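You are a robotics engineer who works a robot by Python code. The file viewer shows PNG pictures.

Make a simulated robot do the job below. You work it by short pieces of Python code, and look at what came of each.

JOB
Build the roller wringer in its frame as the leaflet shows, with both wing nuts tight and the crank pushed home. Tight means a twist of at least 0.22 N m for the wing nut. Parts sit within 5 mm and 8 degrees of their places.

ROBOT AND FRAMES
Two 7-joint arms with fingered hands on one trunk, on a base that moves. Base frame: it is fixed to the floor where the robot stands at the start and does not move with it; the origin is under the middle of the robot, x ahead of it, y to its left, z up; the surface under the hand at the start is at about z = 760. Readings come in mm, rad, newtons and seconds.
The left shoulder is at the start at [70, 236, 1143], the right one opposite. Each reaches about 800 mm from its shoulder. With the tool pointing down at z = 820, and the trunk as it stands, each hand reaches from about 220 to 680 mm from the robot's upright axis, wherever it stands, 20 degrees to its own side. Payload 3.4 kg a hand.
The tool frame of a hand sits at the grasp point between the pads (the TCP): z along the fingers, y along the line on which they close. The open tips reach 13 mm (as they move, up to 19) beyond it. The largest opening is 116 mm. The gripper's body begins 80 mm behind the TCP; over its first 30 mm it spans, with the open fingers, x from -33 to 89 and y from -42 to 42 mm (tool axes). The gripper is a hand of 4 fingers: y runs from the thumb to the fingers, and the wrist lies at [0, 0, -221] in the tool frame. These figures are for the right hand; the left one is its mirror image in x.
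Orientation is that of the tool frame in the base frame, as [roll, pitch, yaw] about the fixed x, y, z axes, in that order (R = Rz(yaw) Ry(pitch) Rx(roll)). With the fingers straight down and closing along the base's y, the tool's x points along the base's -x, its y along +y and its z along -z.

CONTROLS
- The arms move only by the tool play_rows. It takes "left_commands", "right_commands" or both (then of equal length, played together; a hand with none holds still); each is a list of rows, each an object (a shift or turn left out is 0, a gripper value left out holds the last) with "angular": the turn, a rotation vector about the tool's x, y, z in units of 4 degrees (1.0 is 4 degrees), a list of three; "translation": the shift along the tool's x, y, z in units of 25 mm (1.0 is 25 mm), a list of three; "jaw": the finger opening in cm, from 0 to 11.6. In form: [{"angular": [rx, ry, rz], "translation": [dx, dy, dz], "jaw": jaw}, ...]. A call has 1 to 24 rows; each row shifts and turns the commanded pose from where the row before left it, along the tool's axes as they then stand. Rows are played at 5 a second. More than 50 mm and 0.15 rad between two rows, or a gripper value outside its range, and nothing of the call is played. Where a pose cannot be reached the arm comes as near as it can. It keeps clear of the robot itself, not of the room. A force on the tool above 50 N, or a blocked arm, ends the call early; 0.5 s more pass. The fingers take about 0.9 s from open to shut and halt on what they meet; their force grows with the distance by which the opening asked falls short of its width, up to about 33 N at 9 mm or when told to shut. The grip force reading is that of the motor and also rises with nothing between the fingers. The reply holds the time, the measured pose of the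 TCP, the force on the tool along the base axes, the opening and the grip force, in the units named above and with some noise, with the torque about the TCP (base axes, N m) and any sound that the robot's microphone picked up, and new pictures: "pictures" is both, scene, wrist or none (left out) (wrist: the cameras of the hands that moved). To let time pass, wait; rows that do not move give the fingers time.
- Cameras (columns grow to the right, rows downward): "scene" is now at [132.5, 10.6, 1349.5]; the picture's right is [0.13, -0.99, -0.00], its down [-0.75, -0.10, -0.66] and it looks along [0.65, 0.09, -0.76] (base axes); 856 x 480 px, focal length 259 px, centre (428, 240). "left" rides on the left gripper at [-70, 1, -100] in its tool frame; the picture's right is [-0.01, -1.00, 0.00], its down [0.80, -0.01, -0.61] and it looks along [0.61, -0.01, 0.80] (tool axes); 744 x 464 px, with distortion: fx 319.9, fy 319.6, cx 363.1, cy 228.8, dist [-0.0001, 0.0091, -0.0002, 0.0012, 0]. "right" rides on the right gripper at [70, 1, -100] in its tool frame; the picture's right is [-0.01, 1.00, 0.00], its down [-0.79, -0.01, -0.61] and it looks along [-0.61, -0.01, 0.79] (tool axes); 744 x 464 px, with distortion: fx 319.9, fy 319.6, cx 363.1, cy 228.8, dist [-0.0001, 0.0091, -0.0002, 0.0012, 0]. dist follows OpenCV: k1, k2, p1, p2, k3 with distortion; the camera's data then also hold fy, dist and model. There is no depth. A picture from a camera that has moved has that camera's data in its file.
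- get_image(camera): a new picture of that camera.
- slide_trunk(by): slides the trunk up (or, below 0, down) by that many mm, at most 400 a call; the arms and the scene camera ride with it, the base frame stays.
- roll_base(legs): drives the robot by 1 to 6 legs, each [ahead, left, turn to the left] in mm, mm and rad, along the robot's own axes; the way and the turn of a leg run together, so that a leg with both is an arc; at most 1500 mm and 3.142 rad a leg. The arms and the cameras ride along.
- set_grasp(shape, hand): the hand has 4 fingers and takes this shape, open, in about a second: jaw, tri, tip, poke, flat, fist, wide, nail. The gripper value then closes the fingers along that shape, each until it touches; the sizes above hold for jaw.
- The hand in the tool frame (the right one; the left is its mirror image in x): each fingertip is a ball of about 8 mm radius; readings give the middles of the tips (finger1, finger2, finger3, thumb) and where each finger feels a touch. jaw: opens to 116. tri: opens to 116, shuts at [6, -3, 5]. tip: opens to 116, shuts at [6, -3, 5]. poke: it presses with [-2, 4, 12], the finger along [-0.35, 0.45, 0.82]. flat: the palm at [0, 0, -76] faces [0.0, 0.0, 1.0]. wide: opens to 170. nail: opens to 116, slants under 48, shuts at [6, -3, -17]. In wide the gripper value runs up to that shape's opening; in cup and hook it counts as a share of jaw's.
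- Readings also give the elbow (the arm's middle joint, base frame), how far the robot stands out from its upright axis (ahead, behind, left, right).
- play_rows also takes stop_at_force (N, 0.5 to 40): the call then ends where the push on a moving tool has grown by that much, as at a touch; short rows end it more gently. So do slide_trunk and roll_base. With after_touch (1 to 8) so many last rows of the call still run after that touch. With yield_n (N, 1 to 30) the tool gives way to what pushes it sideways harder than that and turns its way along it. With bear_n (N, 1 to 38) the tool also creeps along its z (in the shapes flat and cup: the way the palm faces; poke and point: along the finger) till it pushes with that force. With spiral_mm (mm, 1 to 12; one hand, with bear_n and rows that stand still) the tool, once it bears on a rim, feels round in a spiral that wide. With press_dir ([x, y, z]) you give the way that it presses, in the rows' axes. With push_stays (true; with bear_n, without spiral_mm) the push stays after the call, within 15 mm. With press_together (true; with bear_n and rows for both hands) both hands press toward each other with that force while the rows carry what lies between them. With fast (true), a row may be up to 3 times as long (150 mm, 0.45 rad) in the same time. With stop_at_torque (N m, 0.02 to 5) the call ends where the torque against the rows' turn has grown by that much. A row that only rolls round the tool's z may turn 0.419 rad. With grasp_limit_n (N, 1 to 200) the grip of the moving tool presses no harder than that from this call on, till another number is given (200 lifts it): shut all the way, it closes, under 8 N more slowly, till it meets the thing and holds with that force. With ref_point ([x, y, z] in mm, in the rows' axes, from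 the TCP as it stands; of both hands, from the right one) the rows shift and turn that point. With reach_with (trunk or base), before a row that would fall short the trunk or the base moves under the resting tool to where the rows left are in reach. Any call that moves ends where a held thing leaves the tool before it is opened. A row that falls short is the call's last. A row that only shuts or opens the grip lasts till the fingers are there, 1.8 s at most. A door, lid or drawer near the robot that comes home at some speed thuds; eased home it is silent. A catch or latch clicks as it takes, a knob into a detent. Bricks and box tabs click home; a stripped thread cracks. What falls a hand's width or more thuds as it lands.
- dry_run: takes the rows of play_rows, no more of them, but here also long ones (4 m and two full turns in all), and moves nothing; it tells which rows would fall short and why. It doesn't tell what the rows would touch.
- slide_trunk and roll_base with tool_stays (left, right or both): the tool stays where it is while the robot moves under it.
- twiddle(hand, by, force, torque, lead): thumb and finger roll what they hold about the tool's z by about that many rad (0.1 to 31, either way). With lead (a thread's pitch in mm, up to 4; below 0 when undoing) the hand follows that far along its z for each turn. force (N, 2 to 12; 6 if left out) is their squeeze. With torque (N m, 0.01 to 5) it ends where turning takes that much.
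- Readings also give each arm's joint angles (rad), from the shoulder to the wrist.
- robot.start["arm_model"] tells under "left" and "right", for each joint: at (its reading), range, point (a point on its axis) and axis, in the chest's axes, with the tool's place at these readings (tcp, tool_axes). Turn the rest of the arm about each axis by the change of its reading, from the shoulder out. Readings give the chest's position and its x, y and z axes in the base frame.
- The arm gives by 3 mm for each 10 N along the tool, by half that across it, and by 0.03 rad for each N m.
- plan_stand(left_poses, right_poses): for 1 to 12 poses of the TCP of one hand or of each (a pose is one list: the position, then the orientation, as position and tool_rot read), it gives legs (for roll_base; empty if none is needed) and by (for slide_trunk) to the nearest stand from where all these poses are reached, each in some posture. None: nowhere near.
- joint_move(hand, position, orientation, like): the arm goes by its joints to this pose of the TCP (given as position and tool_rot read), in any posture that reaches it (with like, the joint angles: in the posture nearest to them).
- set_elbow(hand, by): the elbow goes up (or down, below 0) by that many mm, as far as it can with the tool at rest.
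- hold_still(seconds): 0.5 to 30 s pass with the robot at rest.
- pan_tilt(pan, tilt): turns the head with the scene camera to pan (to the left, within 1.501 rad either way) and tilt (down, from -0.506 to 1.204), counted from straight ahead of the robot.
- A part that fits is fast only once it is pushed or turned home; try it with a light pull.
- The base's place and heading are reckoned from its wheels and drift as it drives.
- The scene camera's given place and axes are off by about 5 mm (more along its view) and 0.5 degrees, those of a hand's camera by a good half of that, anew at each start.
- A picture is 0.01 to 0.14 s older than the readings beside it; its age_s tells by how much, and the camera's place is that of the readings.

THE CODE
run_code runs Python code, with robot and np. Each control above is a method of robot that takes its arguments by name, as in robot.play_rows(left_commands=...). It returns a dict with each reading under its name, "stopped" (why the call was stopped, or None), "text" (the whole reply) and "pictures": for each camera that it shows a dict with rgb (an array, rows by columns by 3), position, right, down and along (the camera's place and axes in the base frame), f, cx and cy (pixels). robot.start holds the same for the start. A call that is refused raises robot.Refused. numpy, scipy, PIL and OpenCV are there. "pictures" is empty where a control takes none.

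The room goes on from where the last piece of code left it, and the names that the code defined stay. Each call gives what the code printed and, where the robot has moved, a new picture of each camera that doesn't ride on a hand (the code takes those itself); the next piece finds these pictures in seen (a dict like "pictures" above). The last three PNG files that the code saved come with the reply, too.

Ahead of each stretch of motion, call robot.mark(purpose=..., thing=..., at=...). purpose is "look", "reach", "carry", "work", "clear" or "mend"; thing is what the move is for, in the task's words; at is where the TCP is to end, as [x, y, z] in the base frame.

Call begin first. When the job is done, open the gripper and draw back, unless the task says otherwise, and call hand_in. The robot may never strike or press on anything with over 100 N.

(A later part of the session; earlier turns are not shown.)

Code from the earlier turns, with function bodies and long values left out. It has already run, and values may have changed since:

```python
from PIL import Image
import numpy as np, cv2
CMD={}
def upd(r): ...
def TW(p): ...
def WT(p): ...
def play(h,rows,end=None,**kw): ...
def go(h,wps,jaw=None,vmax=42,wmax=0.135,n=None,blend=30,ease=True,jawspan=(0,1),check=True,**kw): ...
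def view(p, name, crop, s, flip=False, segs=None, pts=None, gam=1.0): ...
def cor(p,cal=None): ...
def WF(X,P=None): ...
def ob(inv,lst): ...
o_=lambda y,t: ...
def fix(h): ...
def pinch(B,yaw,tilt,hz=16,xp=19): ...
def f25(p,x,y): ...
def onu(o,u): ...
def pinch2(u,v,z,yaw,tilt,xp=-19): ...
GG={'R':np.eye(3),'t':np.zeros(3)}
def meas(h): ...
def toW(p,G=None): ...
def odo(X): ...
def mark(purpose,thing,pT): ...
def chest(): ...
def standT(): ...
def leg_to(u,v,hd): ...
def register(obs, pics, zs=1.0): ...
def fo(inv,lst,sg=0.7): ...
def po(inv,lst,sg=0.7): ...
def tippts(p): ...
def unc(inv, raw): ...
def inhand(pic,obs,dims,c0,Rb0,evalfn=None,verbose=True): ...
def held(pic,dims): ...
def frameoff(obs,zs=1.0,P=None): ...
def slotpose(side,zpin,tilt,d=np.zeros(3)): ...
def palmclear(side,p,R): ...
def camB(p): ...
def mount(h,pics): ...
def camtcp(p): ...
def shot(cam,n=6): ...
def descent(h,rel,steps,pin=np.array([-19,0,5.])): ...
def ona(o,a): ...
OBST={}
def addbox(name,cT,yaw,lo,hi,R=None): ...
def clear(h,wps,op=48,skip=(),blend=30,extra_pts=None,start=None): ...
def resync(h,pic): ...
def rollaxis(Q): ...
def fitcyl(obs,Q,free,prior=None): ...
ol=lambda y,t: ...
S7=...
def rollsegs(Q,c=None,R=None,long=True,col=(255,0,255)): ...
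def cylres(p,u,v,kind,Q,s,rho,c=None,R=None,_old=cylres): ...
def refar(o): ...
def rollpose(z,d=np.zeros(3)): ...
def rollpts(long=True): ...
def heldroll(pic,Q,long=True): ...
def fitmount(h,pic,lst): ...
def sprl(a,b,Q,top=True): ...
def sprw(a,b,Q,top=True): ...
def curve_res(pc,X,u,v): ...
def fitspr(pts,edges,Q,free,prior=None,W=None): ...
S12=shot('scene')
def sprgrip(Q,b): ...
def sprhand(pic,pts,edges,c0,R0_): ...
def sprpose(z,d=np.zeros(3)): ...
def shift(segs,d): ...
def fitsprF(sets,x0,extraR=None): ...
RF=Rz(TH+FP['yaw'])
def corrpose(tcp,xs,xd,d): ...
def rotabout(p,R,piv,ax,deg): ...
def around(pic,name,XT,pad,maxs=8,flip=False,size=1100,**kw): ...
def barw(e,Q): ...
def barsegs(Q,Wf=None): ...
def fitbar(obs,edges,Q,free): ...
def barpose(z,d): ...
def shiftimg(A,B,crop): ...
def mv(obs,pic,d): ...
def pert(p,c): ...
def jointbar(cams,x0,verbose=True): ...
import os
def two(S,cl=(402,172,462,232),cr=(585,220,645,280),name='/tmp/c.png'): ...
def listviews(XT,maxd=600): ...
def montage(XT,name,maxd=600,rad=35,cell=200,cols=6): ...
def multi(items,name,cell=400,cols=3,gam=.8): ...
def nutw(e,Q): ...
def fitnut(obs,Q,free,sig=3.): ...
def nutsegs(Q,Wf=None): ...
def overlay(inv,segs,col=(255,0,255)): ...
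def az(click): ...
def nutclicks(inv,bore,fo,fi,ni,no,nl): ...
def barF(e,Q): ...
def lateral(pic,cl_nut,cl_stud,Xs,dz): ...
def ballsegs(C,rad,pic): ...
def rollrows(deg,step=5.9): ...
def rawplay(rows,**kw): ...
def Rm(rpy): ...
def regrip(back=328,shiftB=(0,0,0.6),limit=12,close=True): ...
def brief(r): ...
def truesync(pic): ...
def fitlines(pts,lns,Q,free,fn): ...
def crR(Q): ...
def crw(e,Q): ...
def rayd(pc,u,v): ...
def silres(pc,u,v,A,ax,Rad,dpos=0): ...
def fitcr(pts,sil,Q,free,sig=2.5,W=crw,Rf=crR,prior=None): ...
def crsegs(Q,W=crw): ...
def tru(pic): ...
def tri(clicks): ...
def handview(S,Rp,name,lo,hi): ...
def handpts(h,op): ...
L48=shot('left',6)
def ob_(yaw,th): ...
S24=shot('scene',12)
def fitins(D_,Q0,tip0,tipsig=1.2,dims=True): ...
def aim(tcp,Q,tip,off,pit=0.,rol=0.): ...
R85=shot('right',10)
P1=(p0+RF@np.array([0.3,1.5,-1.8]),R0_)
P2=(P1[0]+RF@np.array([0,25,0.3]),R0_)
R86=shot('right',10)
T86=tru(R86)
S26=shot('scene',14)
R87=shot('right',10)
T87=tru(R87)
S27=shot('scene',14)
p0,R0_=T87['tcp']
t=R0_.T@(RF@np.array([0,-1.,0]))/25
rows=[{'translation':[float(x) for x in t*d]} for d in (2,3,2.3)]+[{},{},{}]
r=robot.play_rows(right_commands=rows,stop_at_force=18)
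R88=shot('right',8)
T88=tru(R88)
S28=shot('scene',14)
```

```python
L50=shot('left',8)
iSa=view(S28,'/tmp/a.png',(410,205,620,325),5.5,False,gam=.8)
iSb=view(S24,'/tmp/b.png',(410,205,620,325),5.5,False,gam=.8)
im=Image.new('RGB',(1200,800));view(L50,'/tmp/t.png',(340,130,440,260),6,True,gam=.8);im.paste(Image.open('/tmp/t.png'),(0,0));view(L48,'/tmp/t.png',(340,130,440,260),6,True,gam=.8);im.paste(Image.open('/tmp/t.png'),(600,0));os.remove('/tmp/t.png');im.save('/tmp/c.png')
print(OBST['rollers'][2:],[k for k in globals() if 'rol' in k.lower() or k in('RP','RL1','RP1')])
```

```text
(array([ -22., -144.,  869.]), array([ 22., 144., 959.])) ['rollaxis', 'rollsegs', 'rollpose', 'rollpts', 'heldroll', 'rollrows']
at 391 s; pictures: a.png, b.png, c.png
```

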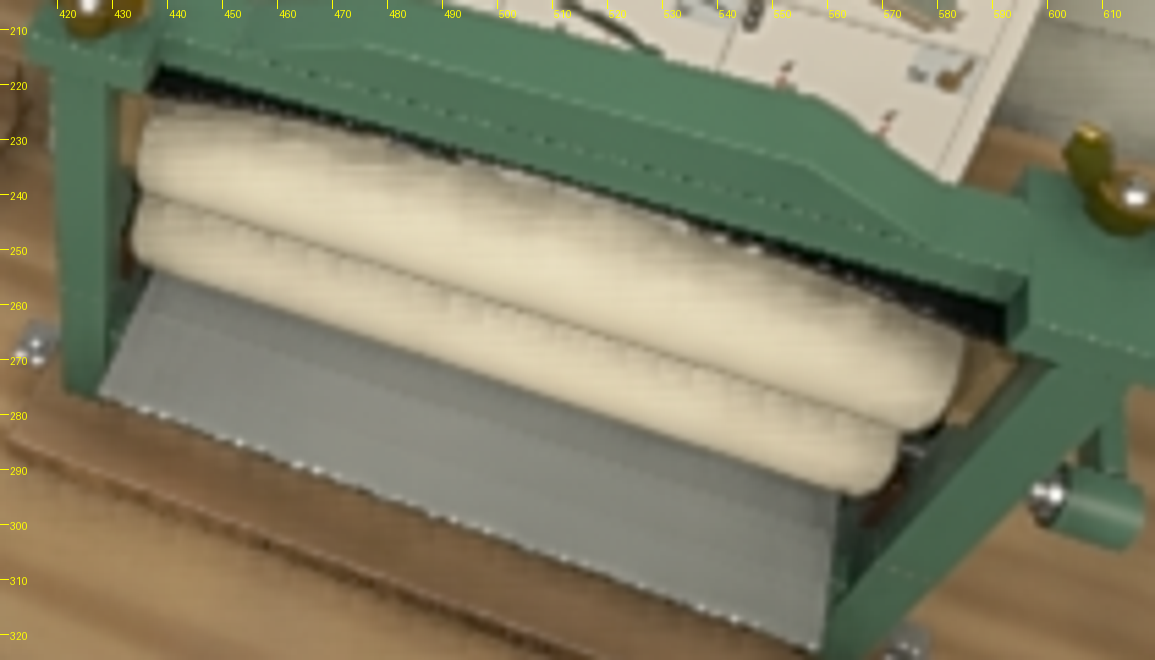

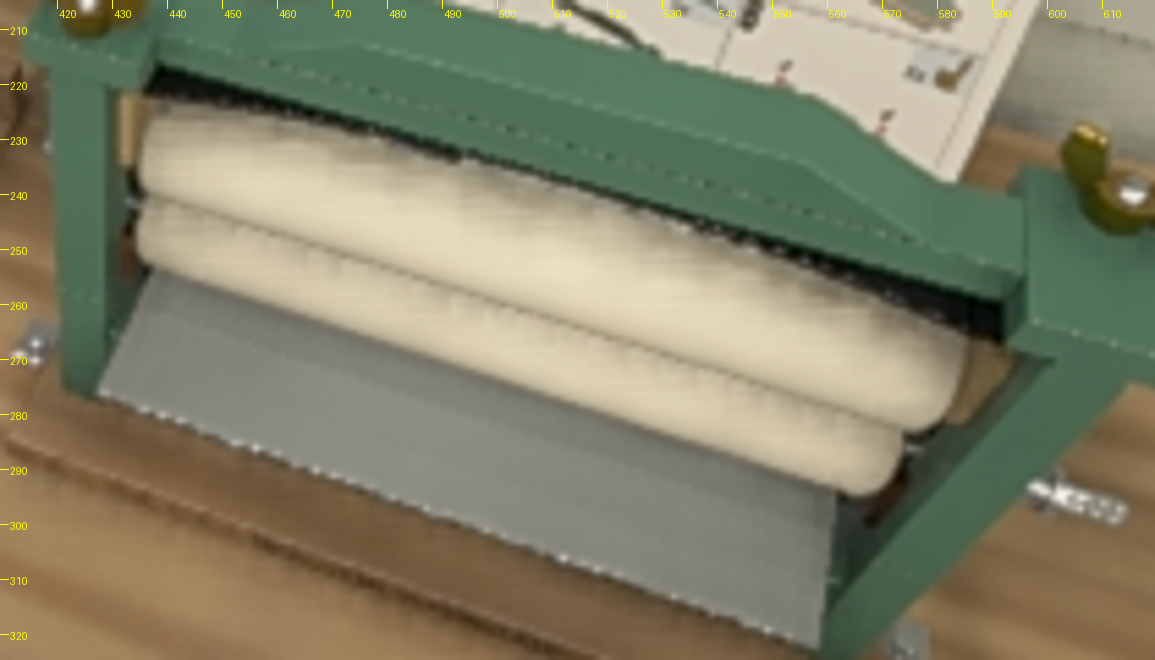

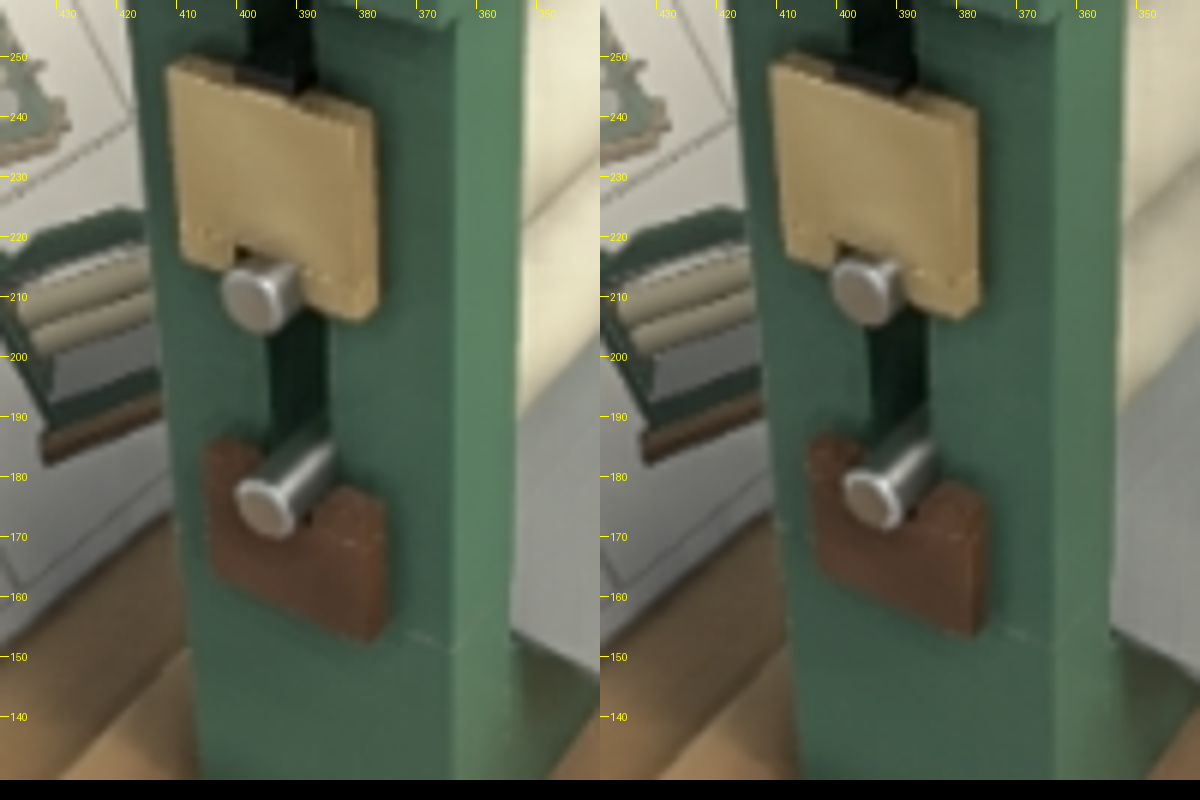

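```python
rows=[{'translation':[float(x) for x in t*d]} for d in (1.2,1.3,1.0)]+[{},{},{}]
r=robot.play_rows(right_commands=rows,stop_at_force=8);upd(r);brief(r)
R89=shot('right',8);T89=tru(R89);S29=shot('scene',14);L51=shot('left',8)
iS29=view(S29,'/tmp/a.png',(585,270,645,320),18,False,gam=.8)
im=Image.new('RGB',(1200,800));view(L51,'/tmp/t.png',(340,130,440,260),6,True,gam=.8);im.paste(Image.open('/tmp/t.png'),(0,0));view(L48,'/tmp/t.png',(340,130,440,260),6,True,gam=.8);im.paste(Image.open('/tmp/t.png'),(600,0));os.remove('/tmp/t.png');im.save('/tmp/c.png')
print(WT(T89['tcp'][0]),RF.T@GG['R']@np.array(r.get('right_mean force',r['right_force'])))
```

```text
None t 392.8 T [ 747.5 -329.5  896.3] F [-2.1, 9.0, -3.2] M [0.05, -0.03, -0.12] open 23.9 gf 33.1 q7 -2.63 [[18.3, 11.9, 0.9], [-18.1, 12.4, 3.6], [-17.6, -12.6, 3.7], [17.9, -11.7, 2.3]] []
[ 746.72 -330.38  897.64] [-0.74  8.83 -2.26]
at 393 s; pictures: scene, a.png, c.png
```

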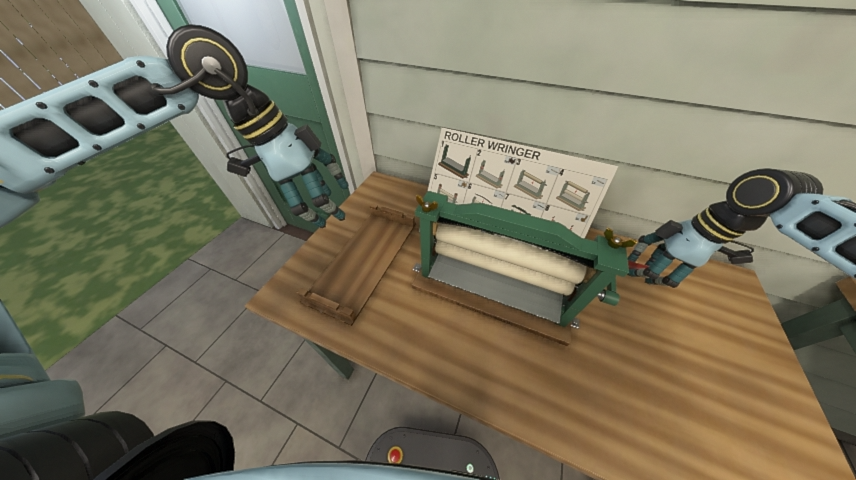

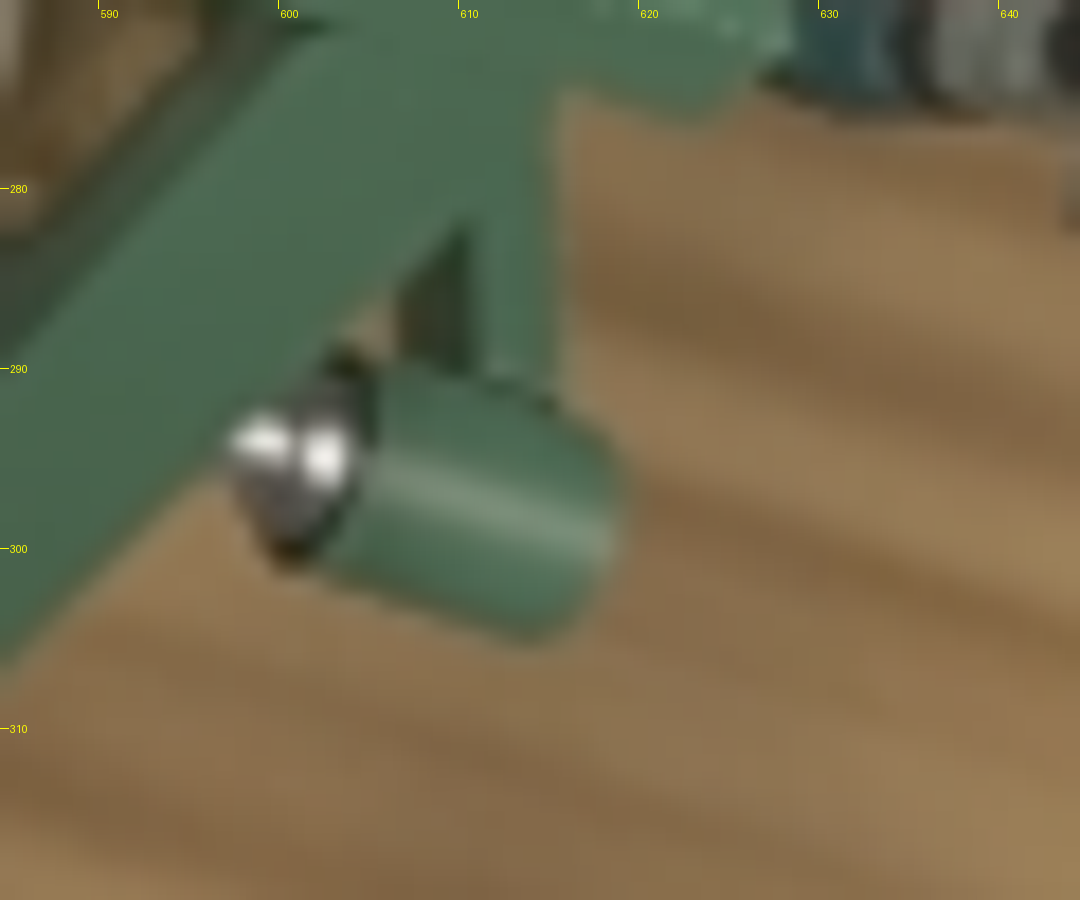

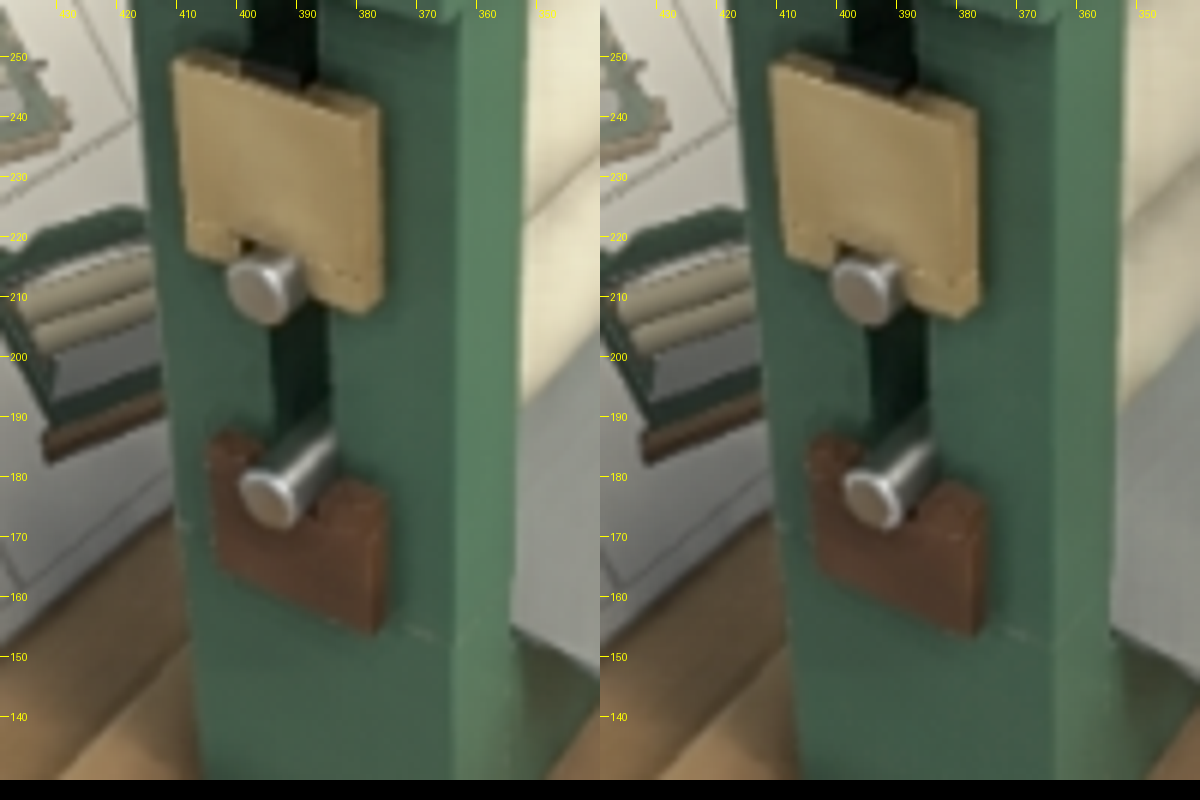

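```python
r=robot.play_rows(right_commands=[{'translation':[float(x) for x in -t*2.5]},{'translation':[float(x) for x in -t*2.4]},{'jaw':1.9}],grasp_limit_n=4);upd(r);brief(r)
R90=shot('right',4);p0,R0_=truesync(R90)
def arcp(deg): a=np.radians(deg);return (p0+RF@np.array([94.3*(np.cos(a)-1),0,-94.3*np.sin(a)]),R0_)
def arcrows(d0,d1,n):
    ds=np.linspace(d0,d1,n+1);return [{'translation':[float(x) for x in R0_.T@(arcp(b)[0]-arcp(a)[0])/25]} for a,b in zip(ds[:-1],ds[1:])]
mark('work','crank',WT(arcp(90)[0]))
r=robot.play_rows(right_commands=arcrows(0,36,12),stop_at_force=7);upd(r);brief(r)
R91=shot('right',8);T91=tru(R91);S30=shot('scene',10)
view(T91,'/tmp/a.png',(262,90,522,420),3,True,gam=.8)
view(S30,'/tmp/c.png',(575,255,685,345),9,False,gam=.8)
print(RF.T@(T91['tcp'][0]-p0),RF.T@(arcp(36)[0]-p0))
```

```text
None t 394.0 T [ 747.5 -329.4  896. ] F [0.8, 0.5, -2.0] M [-0.01, 0.0, -0.04] open 23.6 gf 4.5 q7 -2.623 [[18.0, 12.7, 2.9], [-17.9, 12.3, 5.7], [-18.1, -12.6, 5.8], [17.7, -13.2, 2.6]] []
None t 396.9 T [ 727.5 -330.5  840.9] F [-3.3, -0.5, 4.2] M [0.03, 0.08, -0.06] open 24.9 gf 4.6 q7 -2.62 [[18.9, 12.4, 4.0], [-17.9, 11.9, 5.4], [-18.1, -11.3, 5.9], [17.9, -13.3, 4.1]] []
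[-17.63   1.13 -55.24] [-18.01  -0.   -55.43]
at 397 s; pictures: scene, a.png, c.png
```

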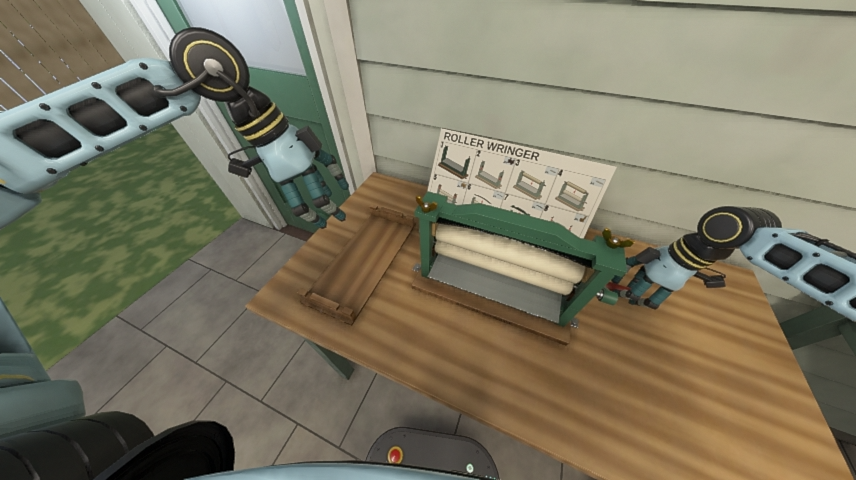

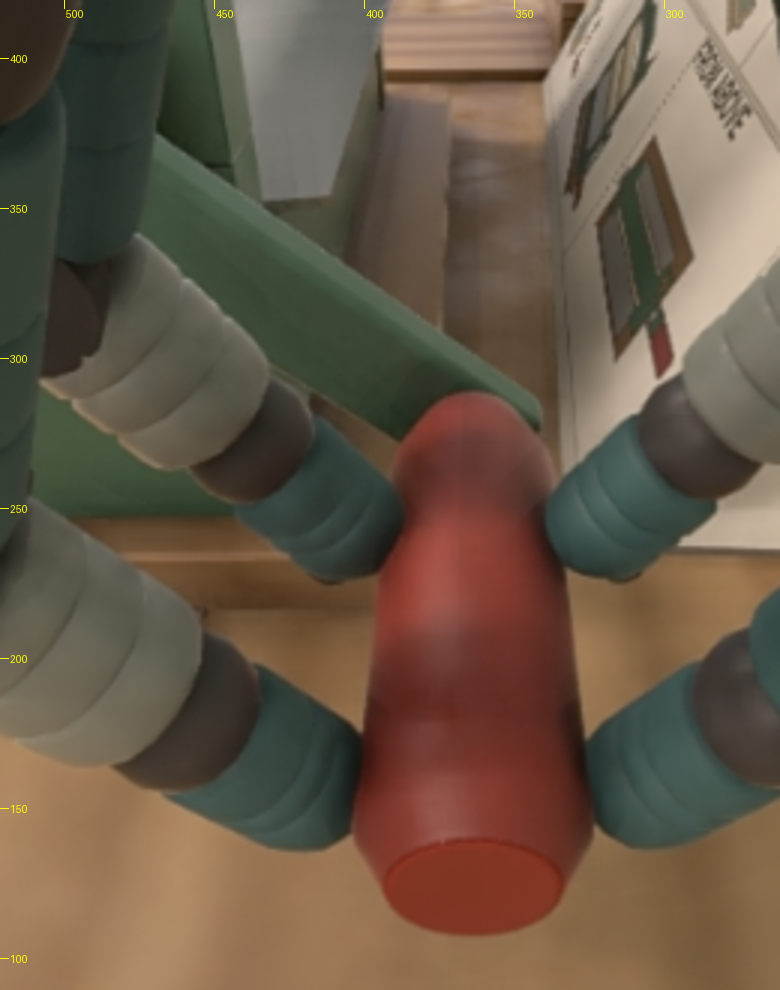

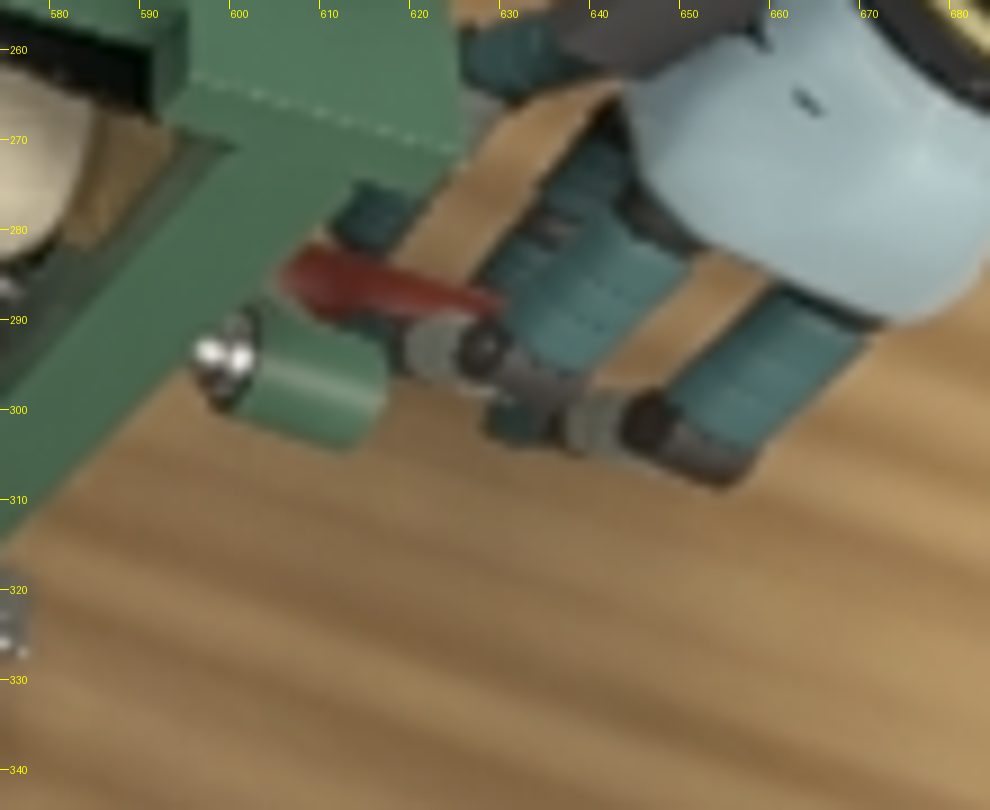

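```python
r=robot.play_rows(right_commands=arcrows(36,90,18),stop_at_force=12);upd(r);brief(r)
R92=shot('right',8);T92=tru(R92);S31=shot('scene',10)
iR92=view(T92,'/tmp/a.png',(262,90,482,450),3,True,gam=.8)
view(S31,'/tmp/c.png',(555,265,675,365),9,False,gam=.8)
print(WT(T92['tcp'][0]),RF.T@(T92['tcp'][0]-p0),RF.T@(arcp(90)[0]-p0))
```

```text
None t 401.1 T [ 653.6 -329.6  801.1] F [1.0, 1.2, -1.8] M [-0.04, 0.07, -0.03] open 24.8 gf 4.4 q7 -2.503 [[17.8, 11.8, 2.3], [-18.0, 11.1, 4.8], [-18.2, -13.9, 6.6], [18.0, -14.6, 3.3]] []
[ 652.99 -328.39  801.66] [-93.87  -0.36 -94.96] [-94.3   0.  -94.3]
at 401 s; pictures: scene, a.png, c.png
```

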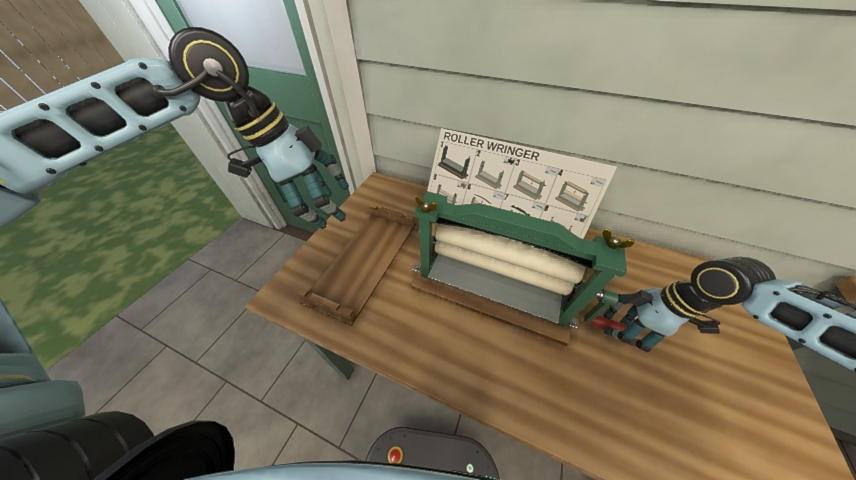

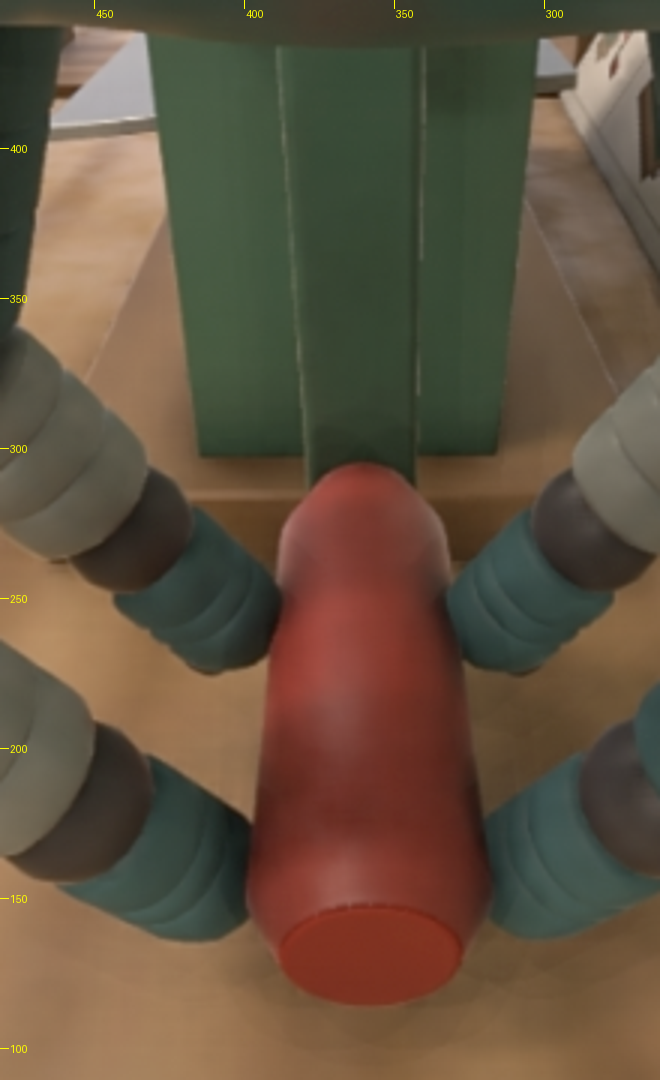

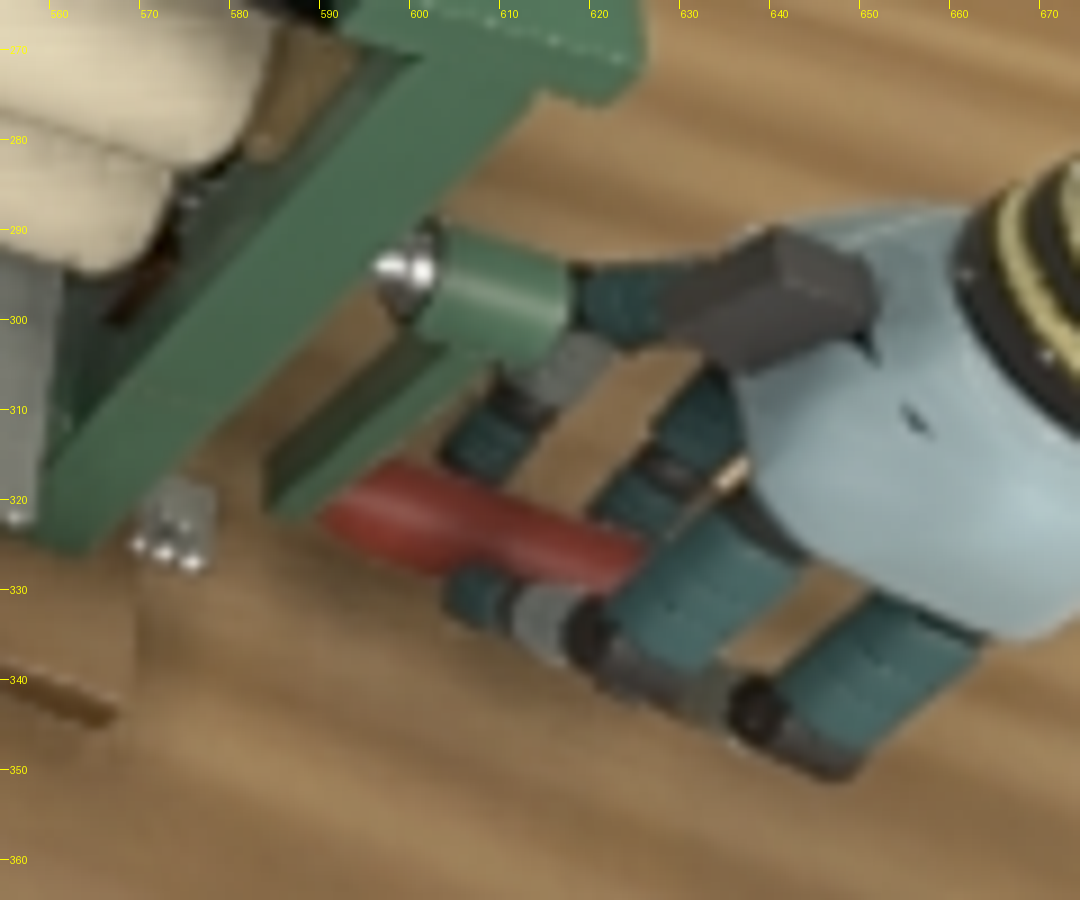

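```python
p0,R0_=truesync(R92)
Pe=(TW([648,-450,925]),o_(89.5,14))
mark('clear','crank',WT(Pe[0]))
r=play('right',[{'jaw':5.0}],CMD['right'],grasp_limit_n=200)
r=go('right',[(p0+TW([0,-32,30]),R0_),Pe],jaw=6.4,vmax=34)
R93=shot('right',10);S32=shot('scene',14);L52=shot('left',10)
view(R93,'/tmp/a.png',(262,130,472,440),3.3,True,gam=.8)
view(S32,'/tmp/b.png',(395,180,655,360),4.5,False,gam=.8)
view(L52,'/tmp/c.png',(230,110,460,390),3.8,True,gam=.8)
```

```text
> right joints allow a turn about the tool's z of: [5.411, -0.524]
right T [ 653.44 -327.94  801.94] z [0.002, 0.199, -0.98] y [-1.0, 0.006, -0.001] F [0.46 0.33 0.5 ] M [-0.0, -0.01, -0.01] open 50.0 gf 0.1 q [1.29, 1.482, -1.662, 1.892, 1.593, -1.103, -2.503] t 402.3
  > right joints allow a turn about the tool's z of: [5.76, 0.0]
right T [ 647.27 -450.67  925.54] z [0.005, 0.242, -0.97] y [-1.0, 0.007, -0.003] F [-0.51 -0.02 -0.3 ] M [0.01, 0.01, -0.01] open 63.3 gf 0.1 q [1.431, 1.766, -1.442, 1.773, 1.829, -1.489, -2.873] t 404.2
at 404 s; pictures: scene, a.png, b.png, c.png
```

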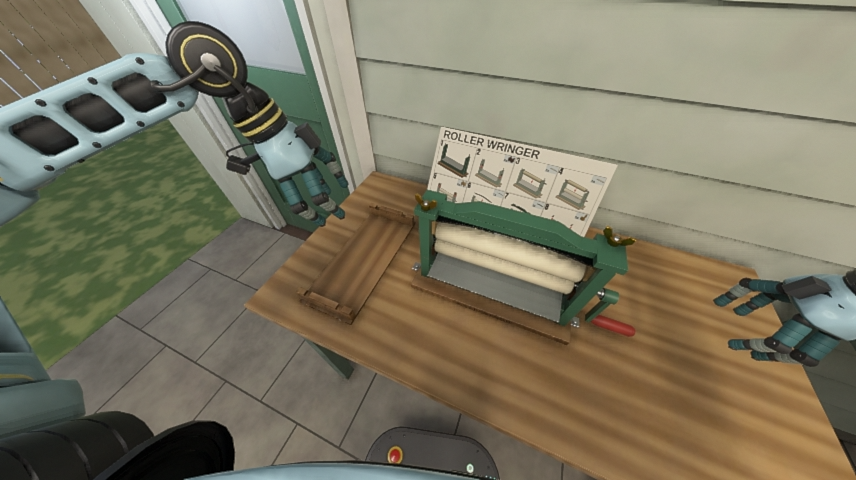

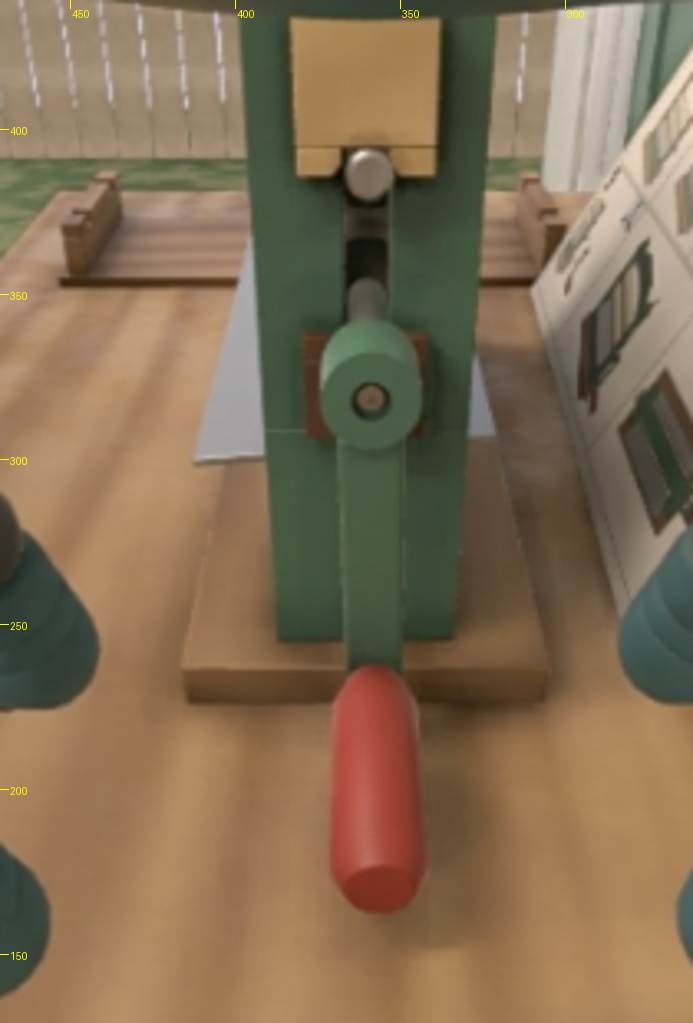

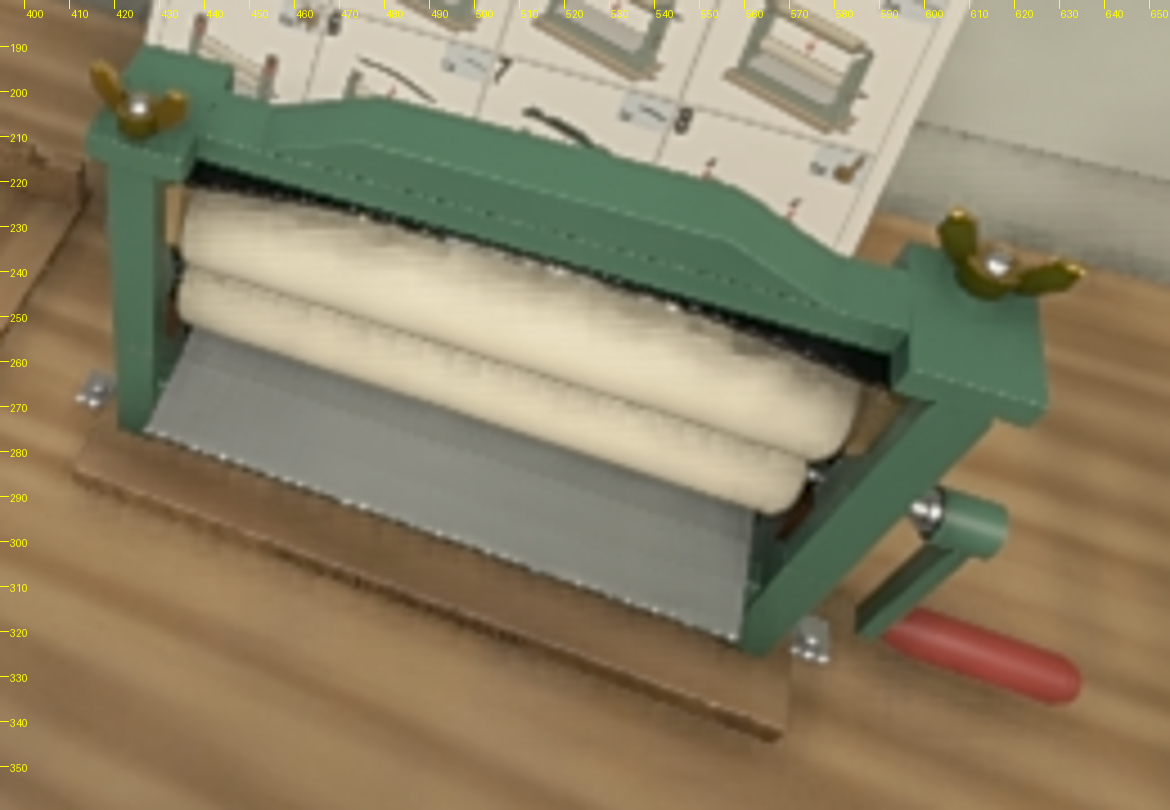

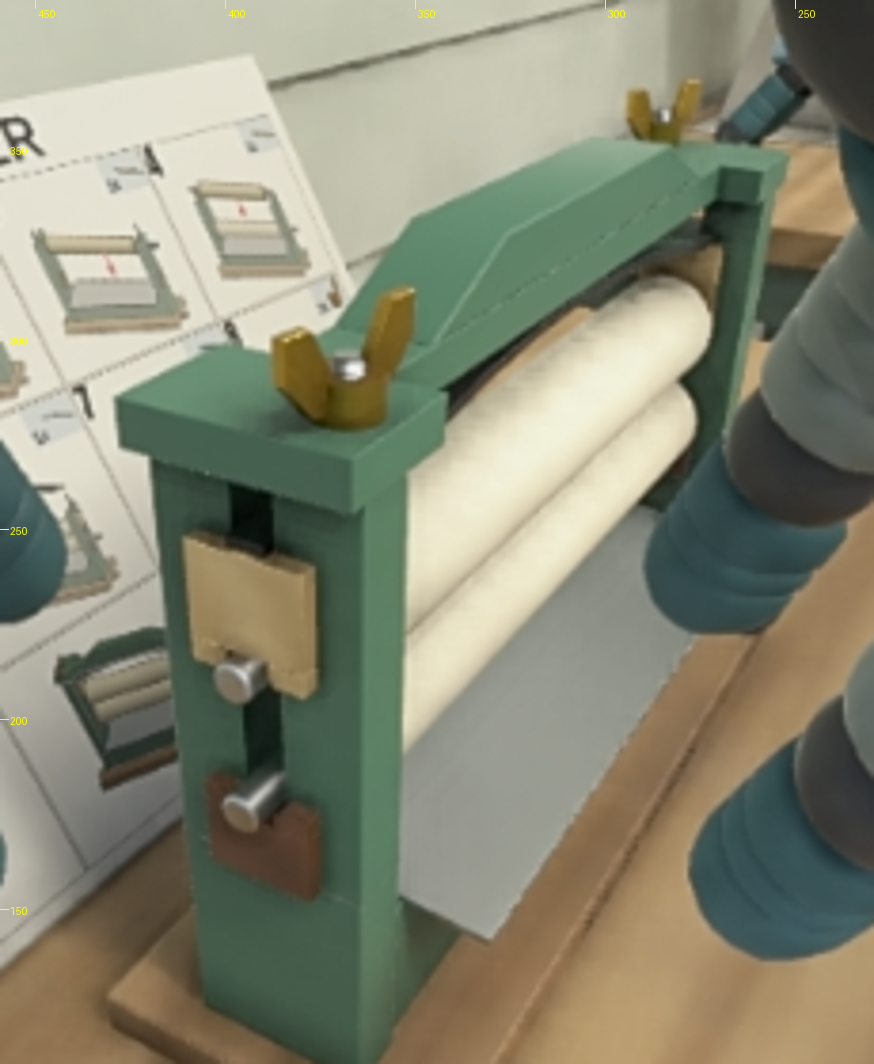

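```python
T93=tru(R93)
iA=view(T93,'/tmp/t.png',(262,130,472,440),3.3,True);iB=view(L52,'/tmp/t.png',(230,110,460,390),3.8,True);os.remove('/tmp/t.png')
def onplane(click,axis,val,d=np.zeros(3)):
    p,u,v=click;o_x,dd=rayd(cor(p),u,v);o_f=WF(o_x-TW(d));df=RF.T@dd;return o_f+df*(val-o_f[axis])/df[axis]
dL2=frameoff(ob(iB,[(362,514,'(-D,Lo,zc)'),(362,907,'(-D,Lo,zb)'),(201,838,'(D,Lo,zb)'),(347,356,'(-su,Hs,zs)')]),zs=2)
print('upper left end',onplane(iB(235,681),0,0,dL2),'lower left end',onplane(iB(240,811),0,0,dL2))
print('crank bore',onplane(iA(371,400),1,-226),'handle end',onplane(iA(381,889),1,-307))
print('upper right end (z 937)',onplane(iA(368,175),2,937.3))
for nm,cr in (('rack',(300,200,415,325)),('leaflet',(440,130,610,195)),('table edge',(250,300,400,400))):
    print(nm,shiftimg(S12,S32,cr))
im=Image.new('RGB',(1284,1440));im.paste(Image.fromarray(S7['rgb']).resize((1284,720)),(0,0));im.paste(Image.fromarray(S32['rgb']).resize((1284,720)),(0,720));im.save('/tmp/a.png')
view(L52,'/tmp/b.png',(330,245,410,315),11,True,gam=.7)
```

```text
frame seen off by [-2.23  3.28  2.15] rms 1.6535069303868035
upper left end [  0.   185.37 936.56] lower left end [  0.   186.83 893.64]
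crank bore [  -1.69 -226.    892.06] handle end [  -0.09 -307.    797.04]
upper right end (z 937) [  -2.03 -190.52  937.3 ]
rack (array([-0.35, -0.81], dtype=float32), 0.8628499085206146)
leaflet (array([-0.1 , -1.02], dtype=float32), 0.9862743526847522)
table edge (array([-0.12, -0.3 ], dtype=float32), 0.9054919561854144)
at 404 s; pictures: a.png, b.png
```

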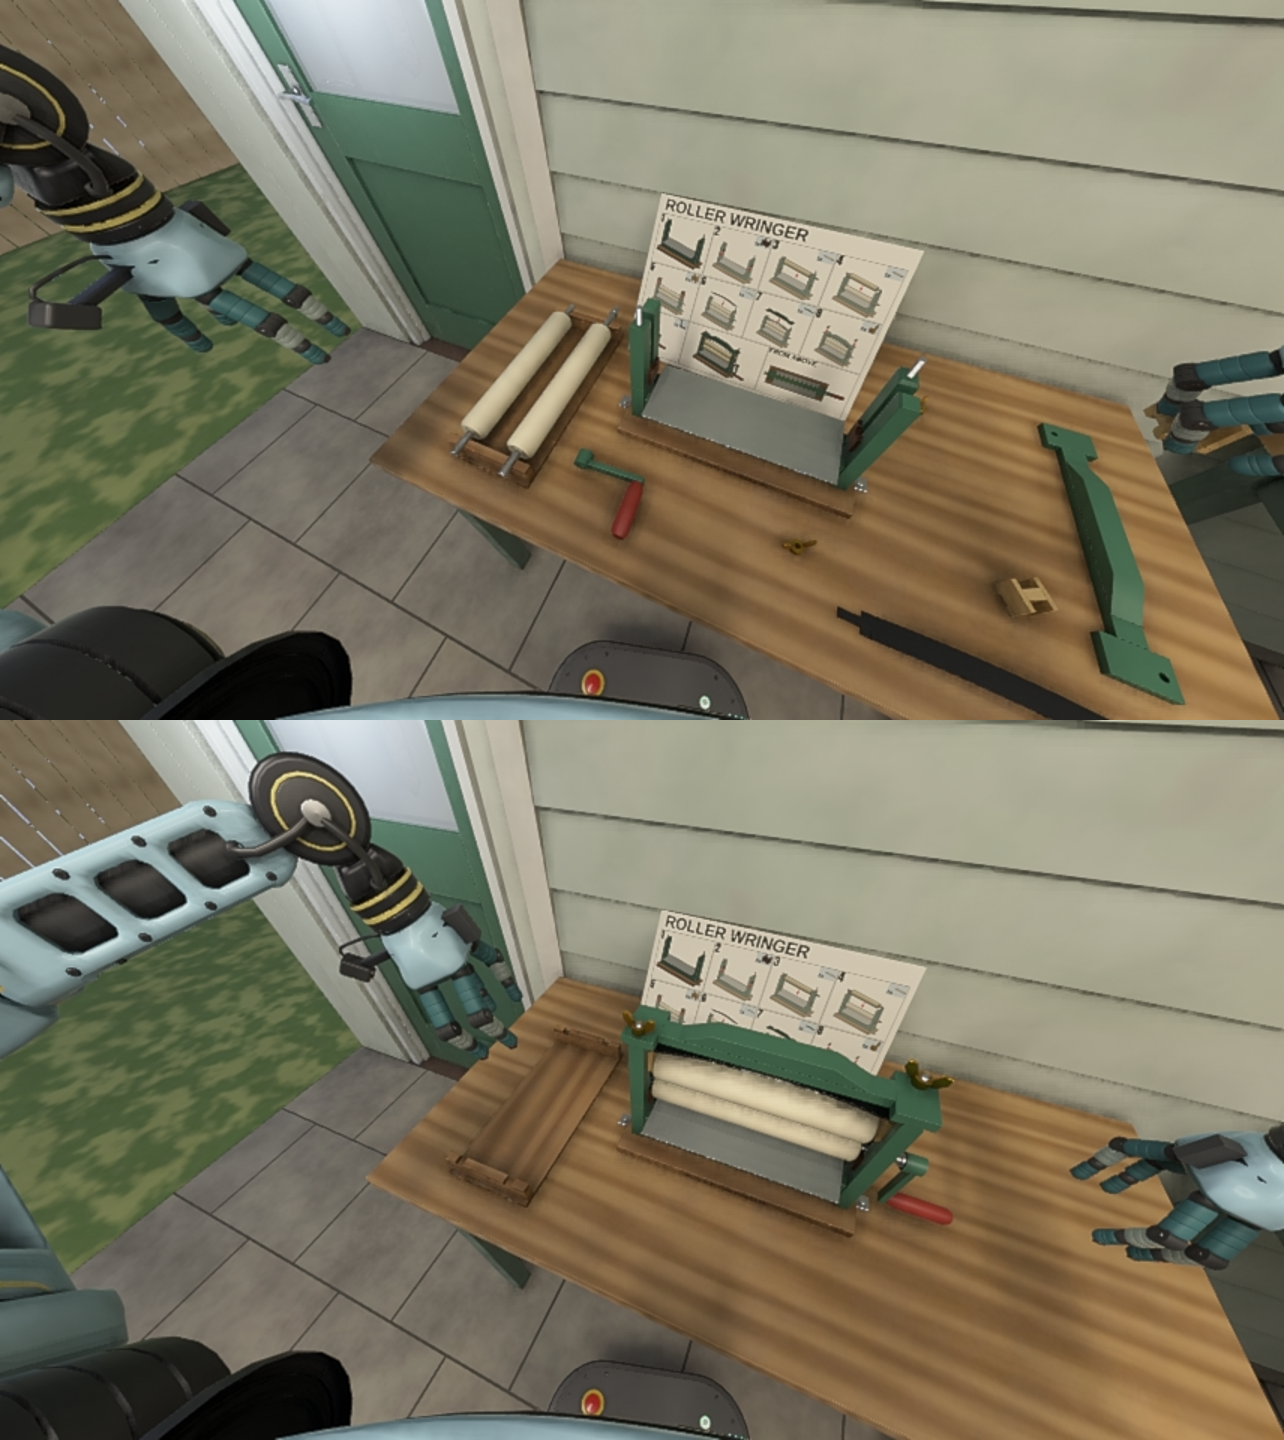

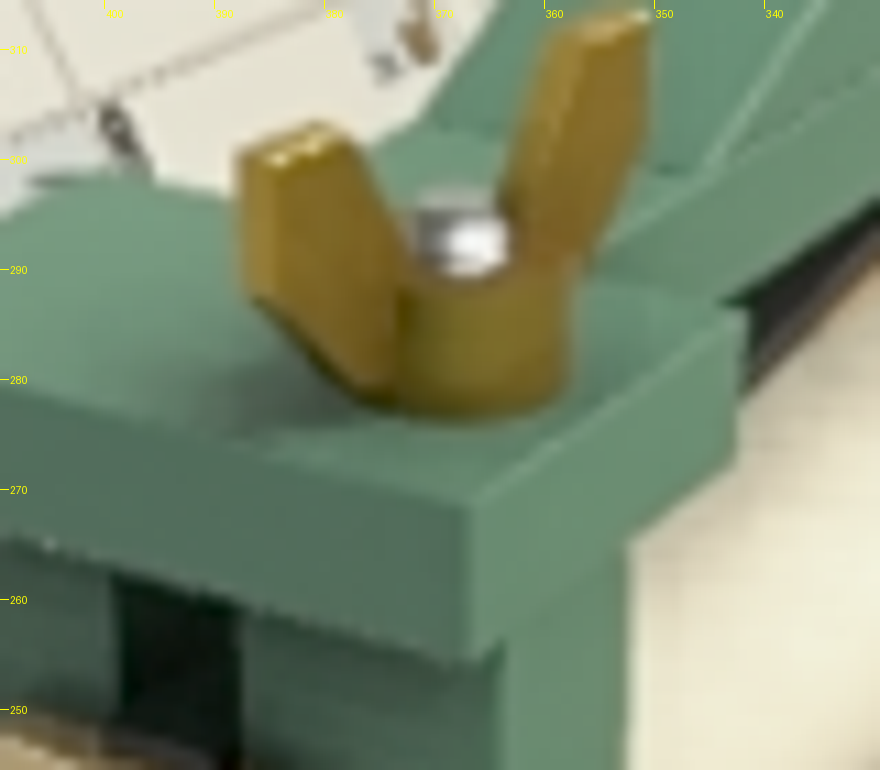

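Request:
hand_in()

```text
Handed in.
```

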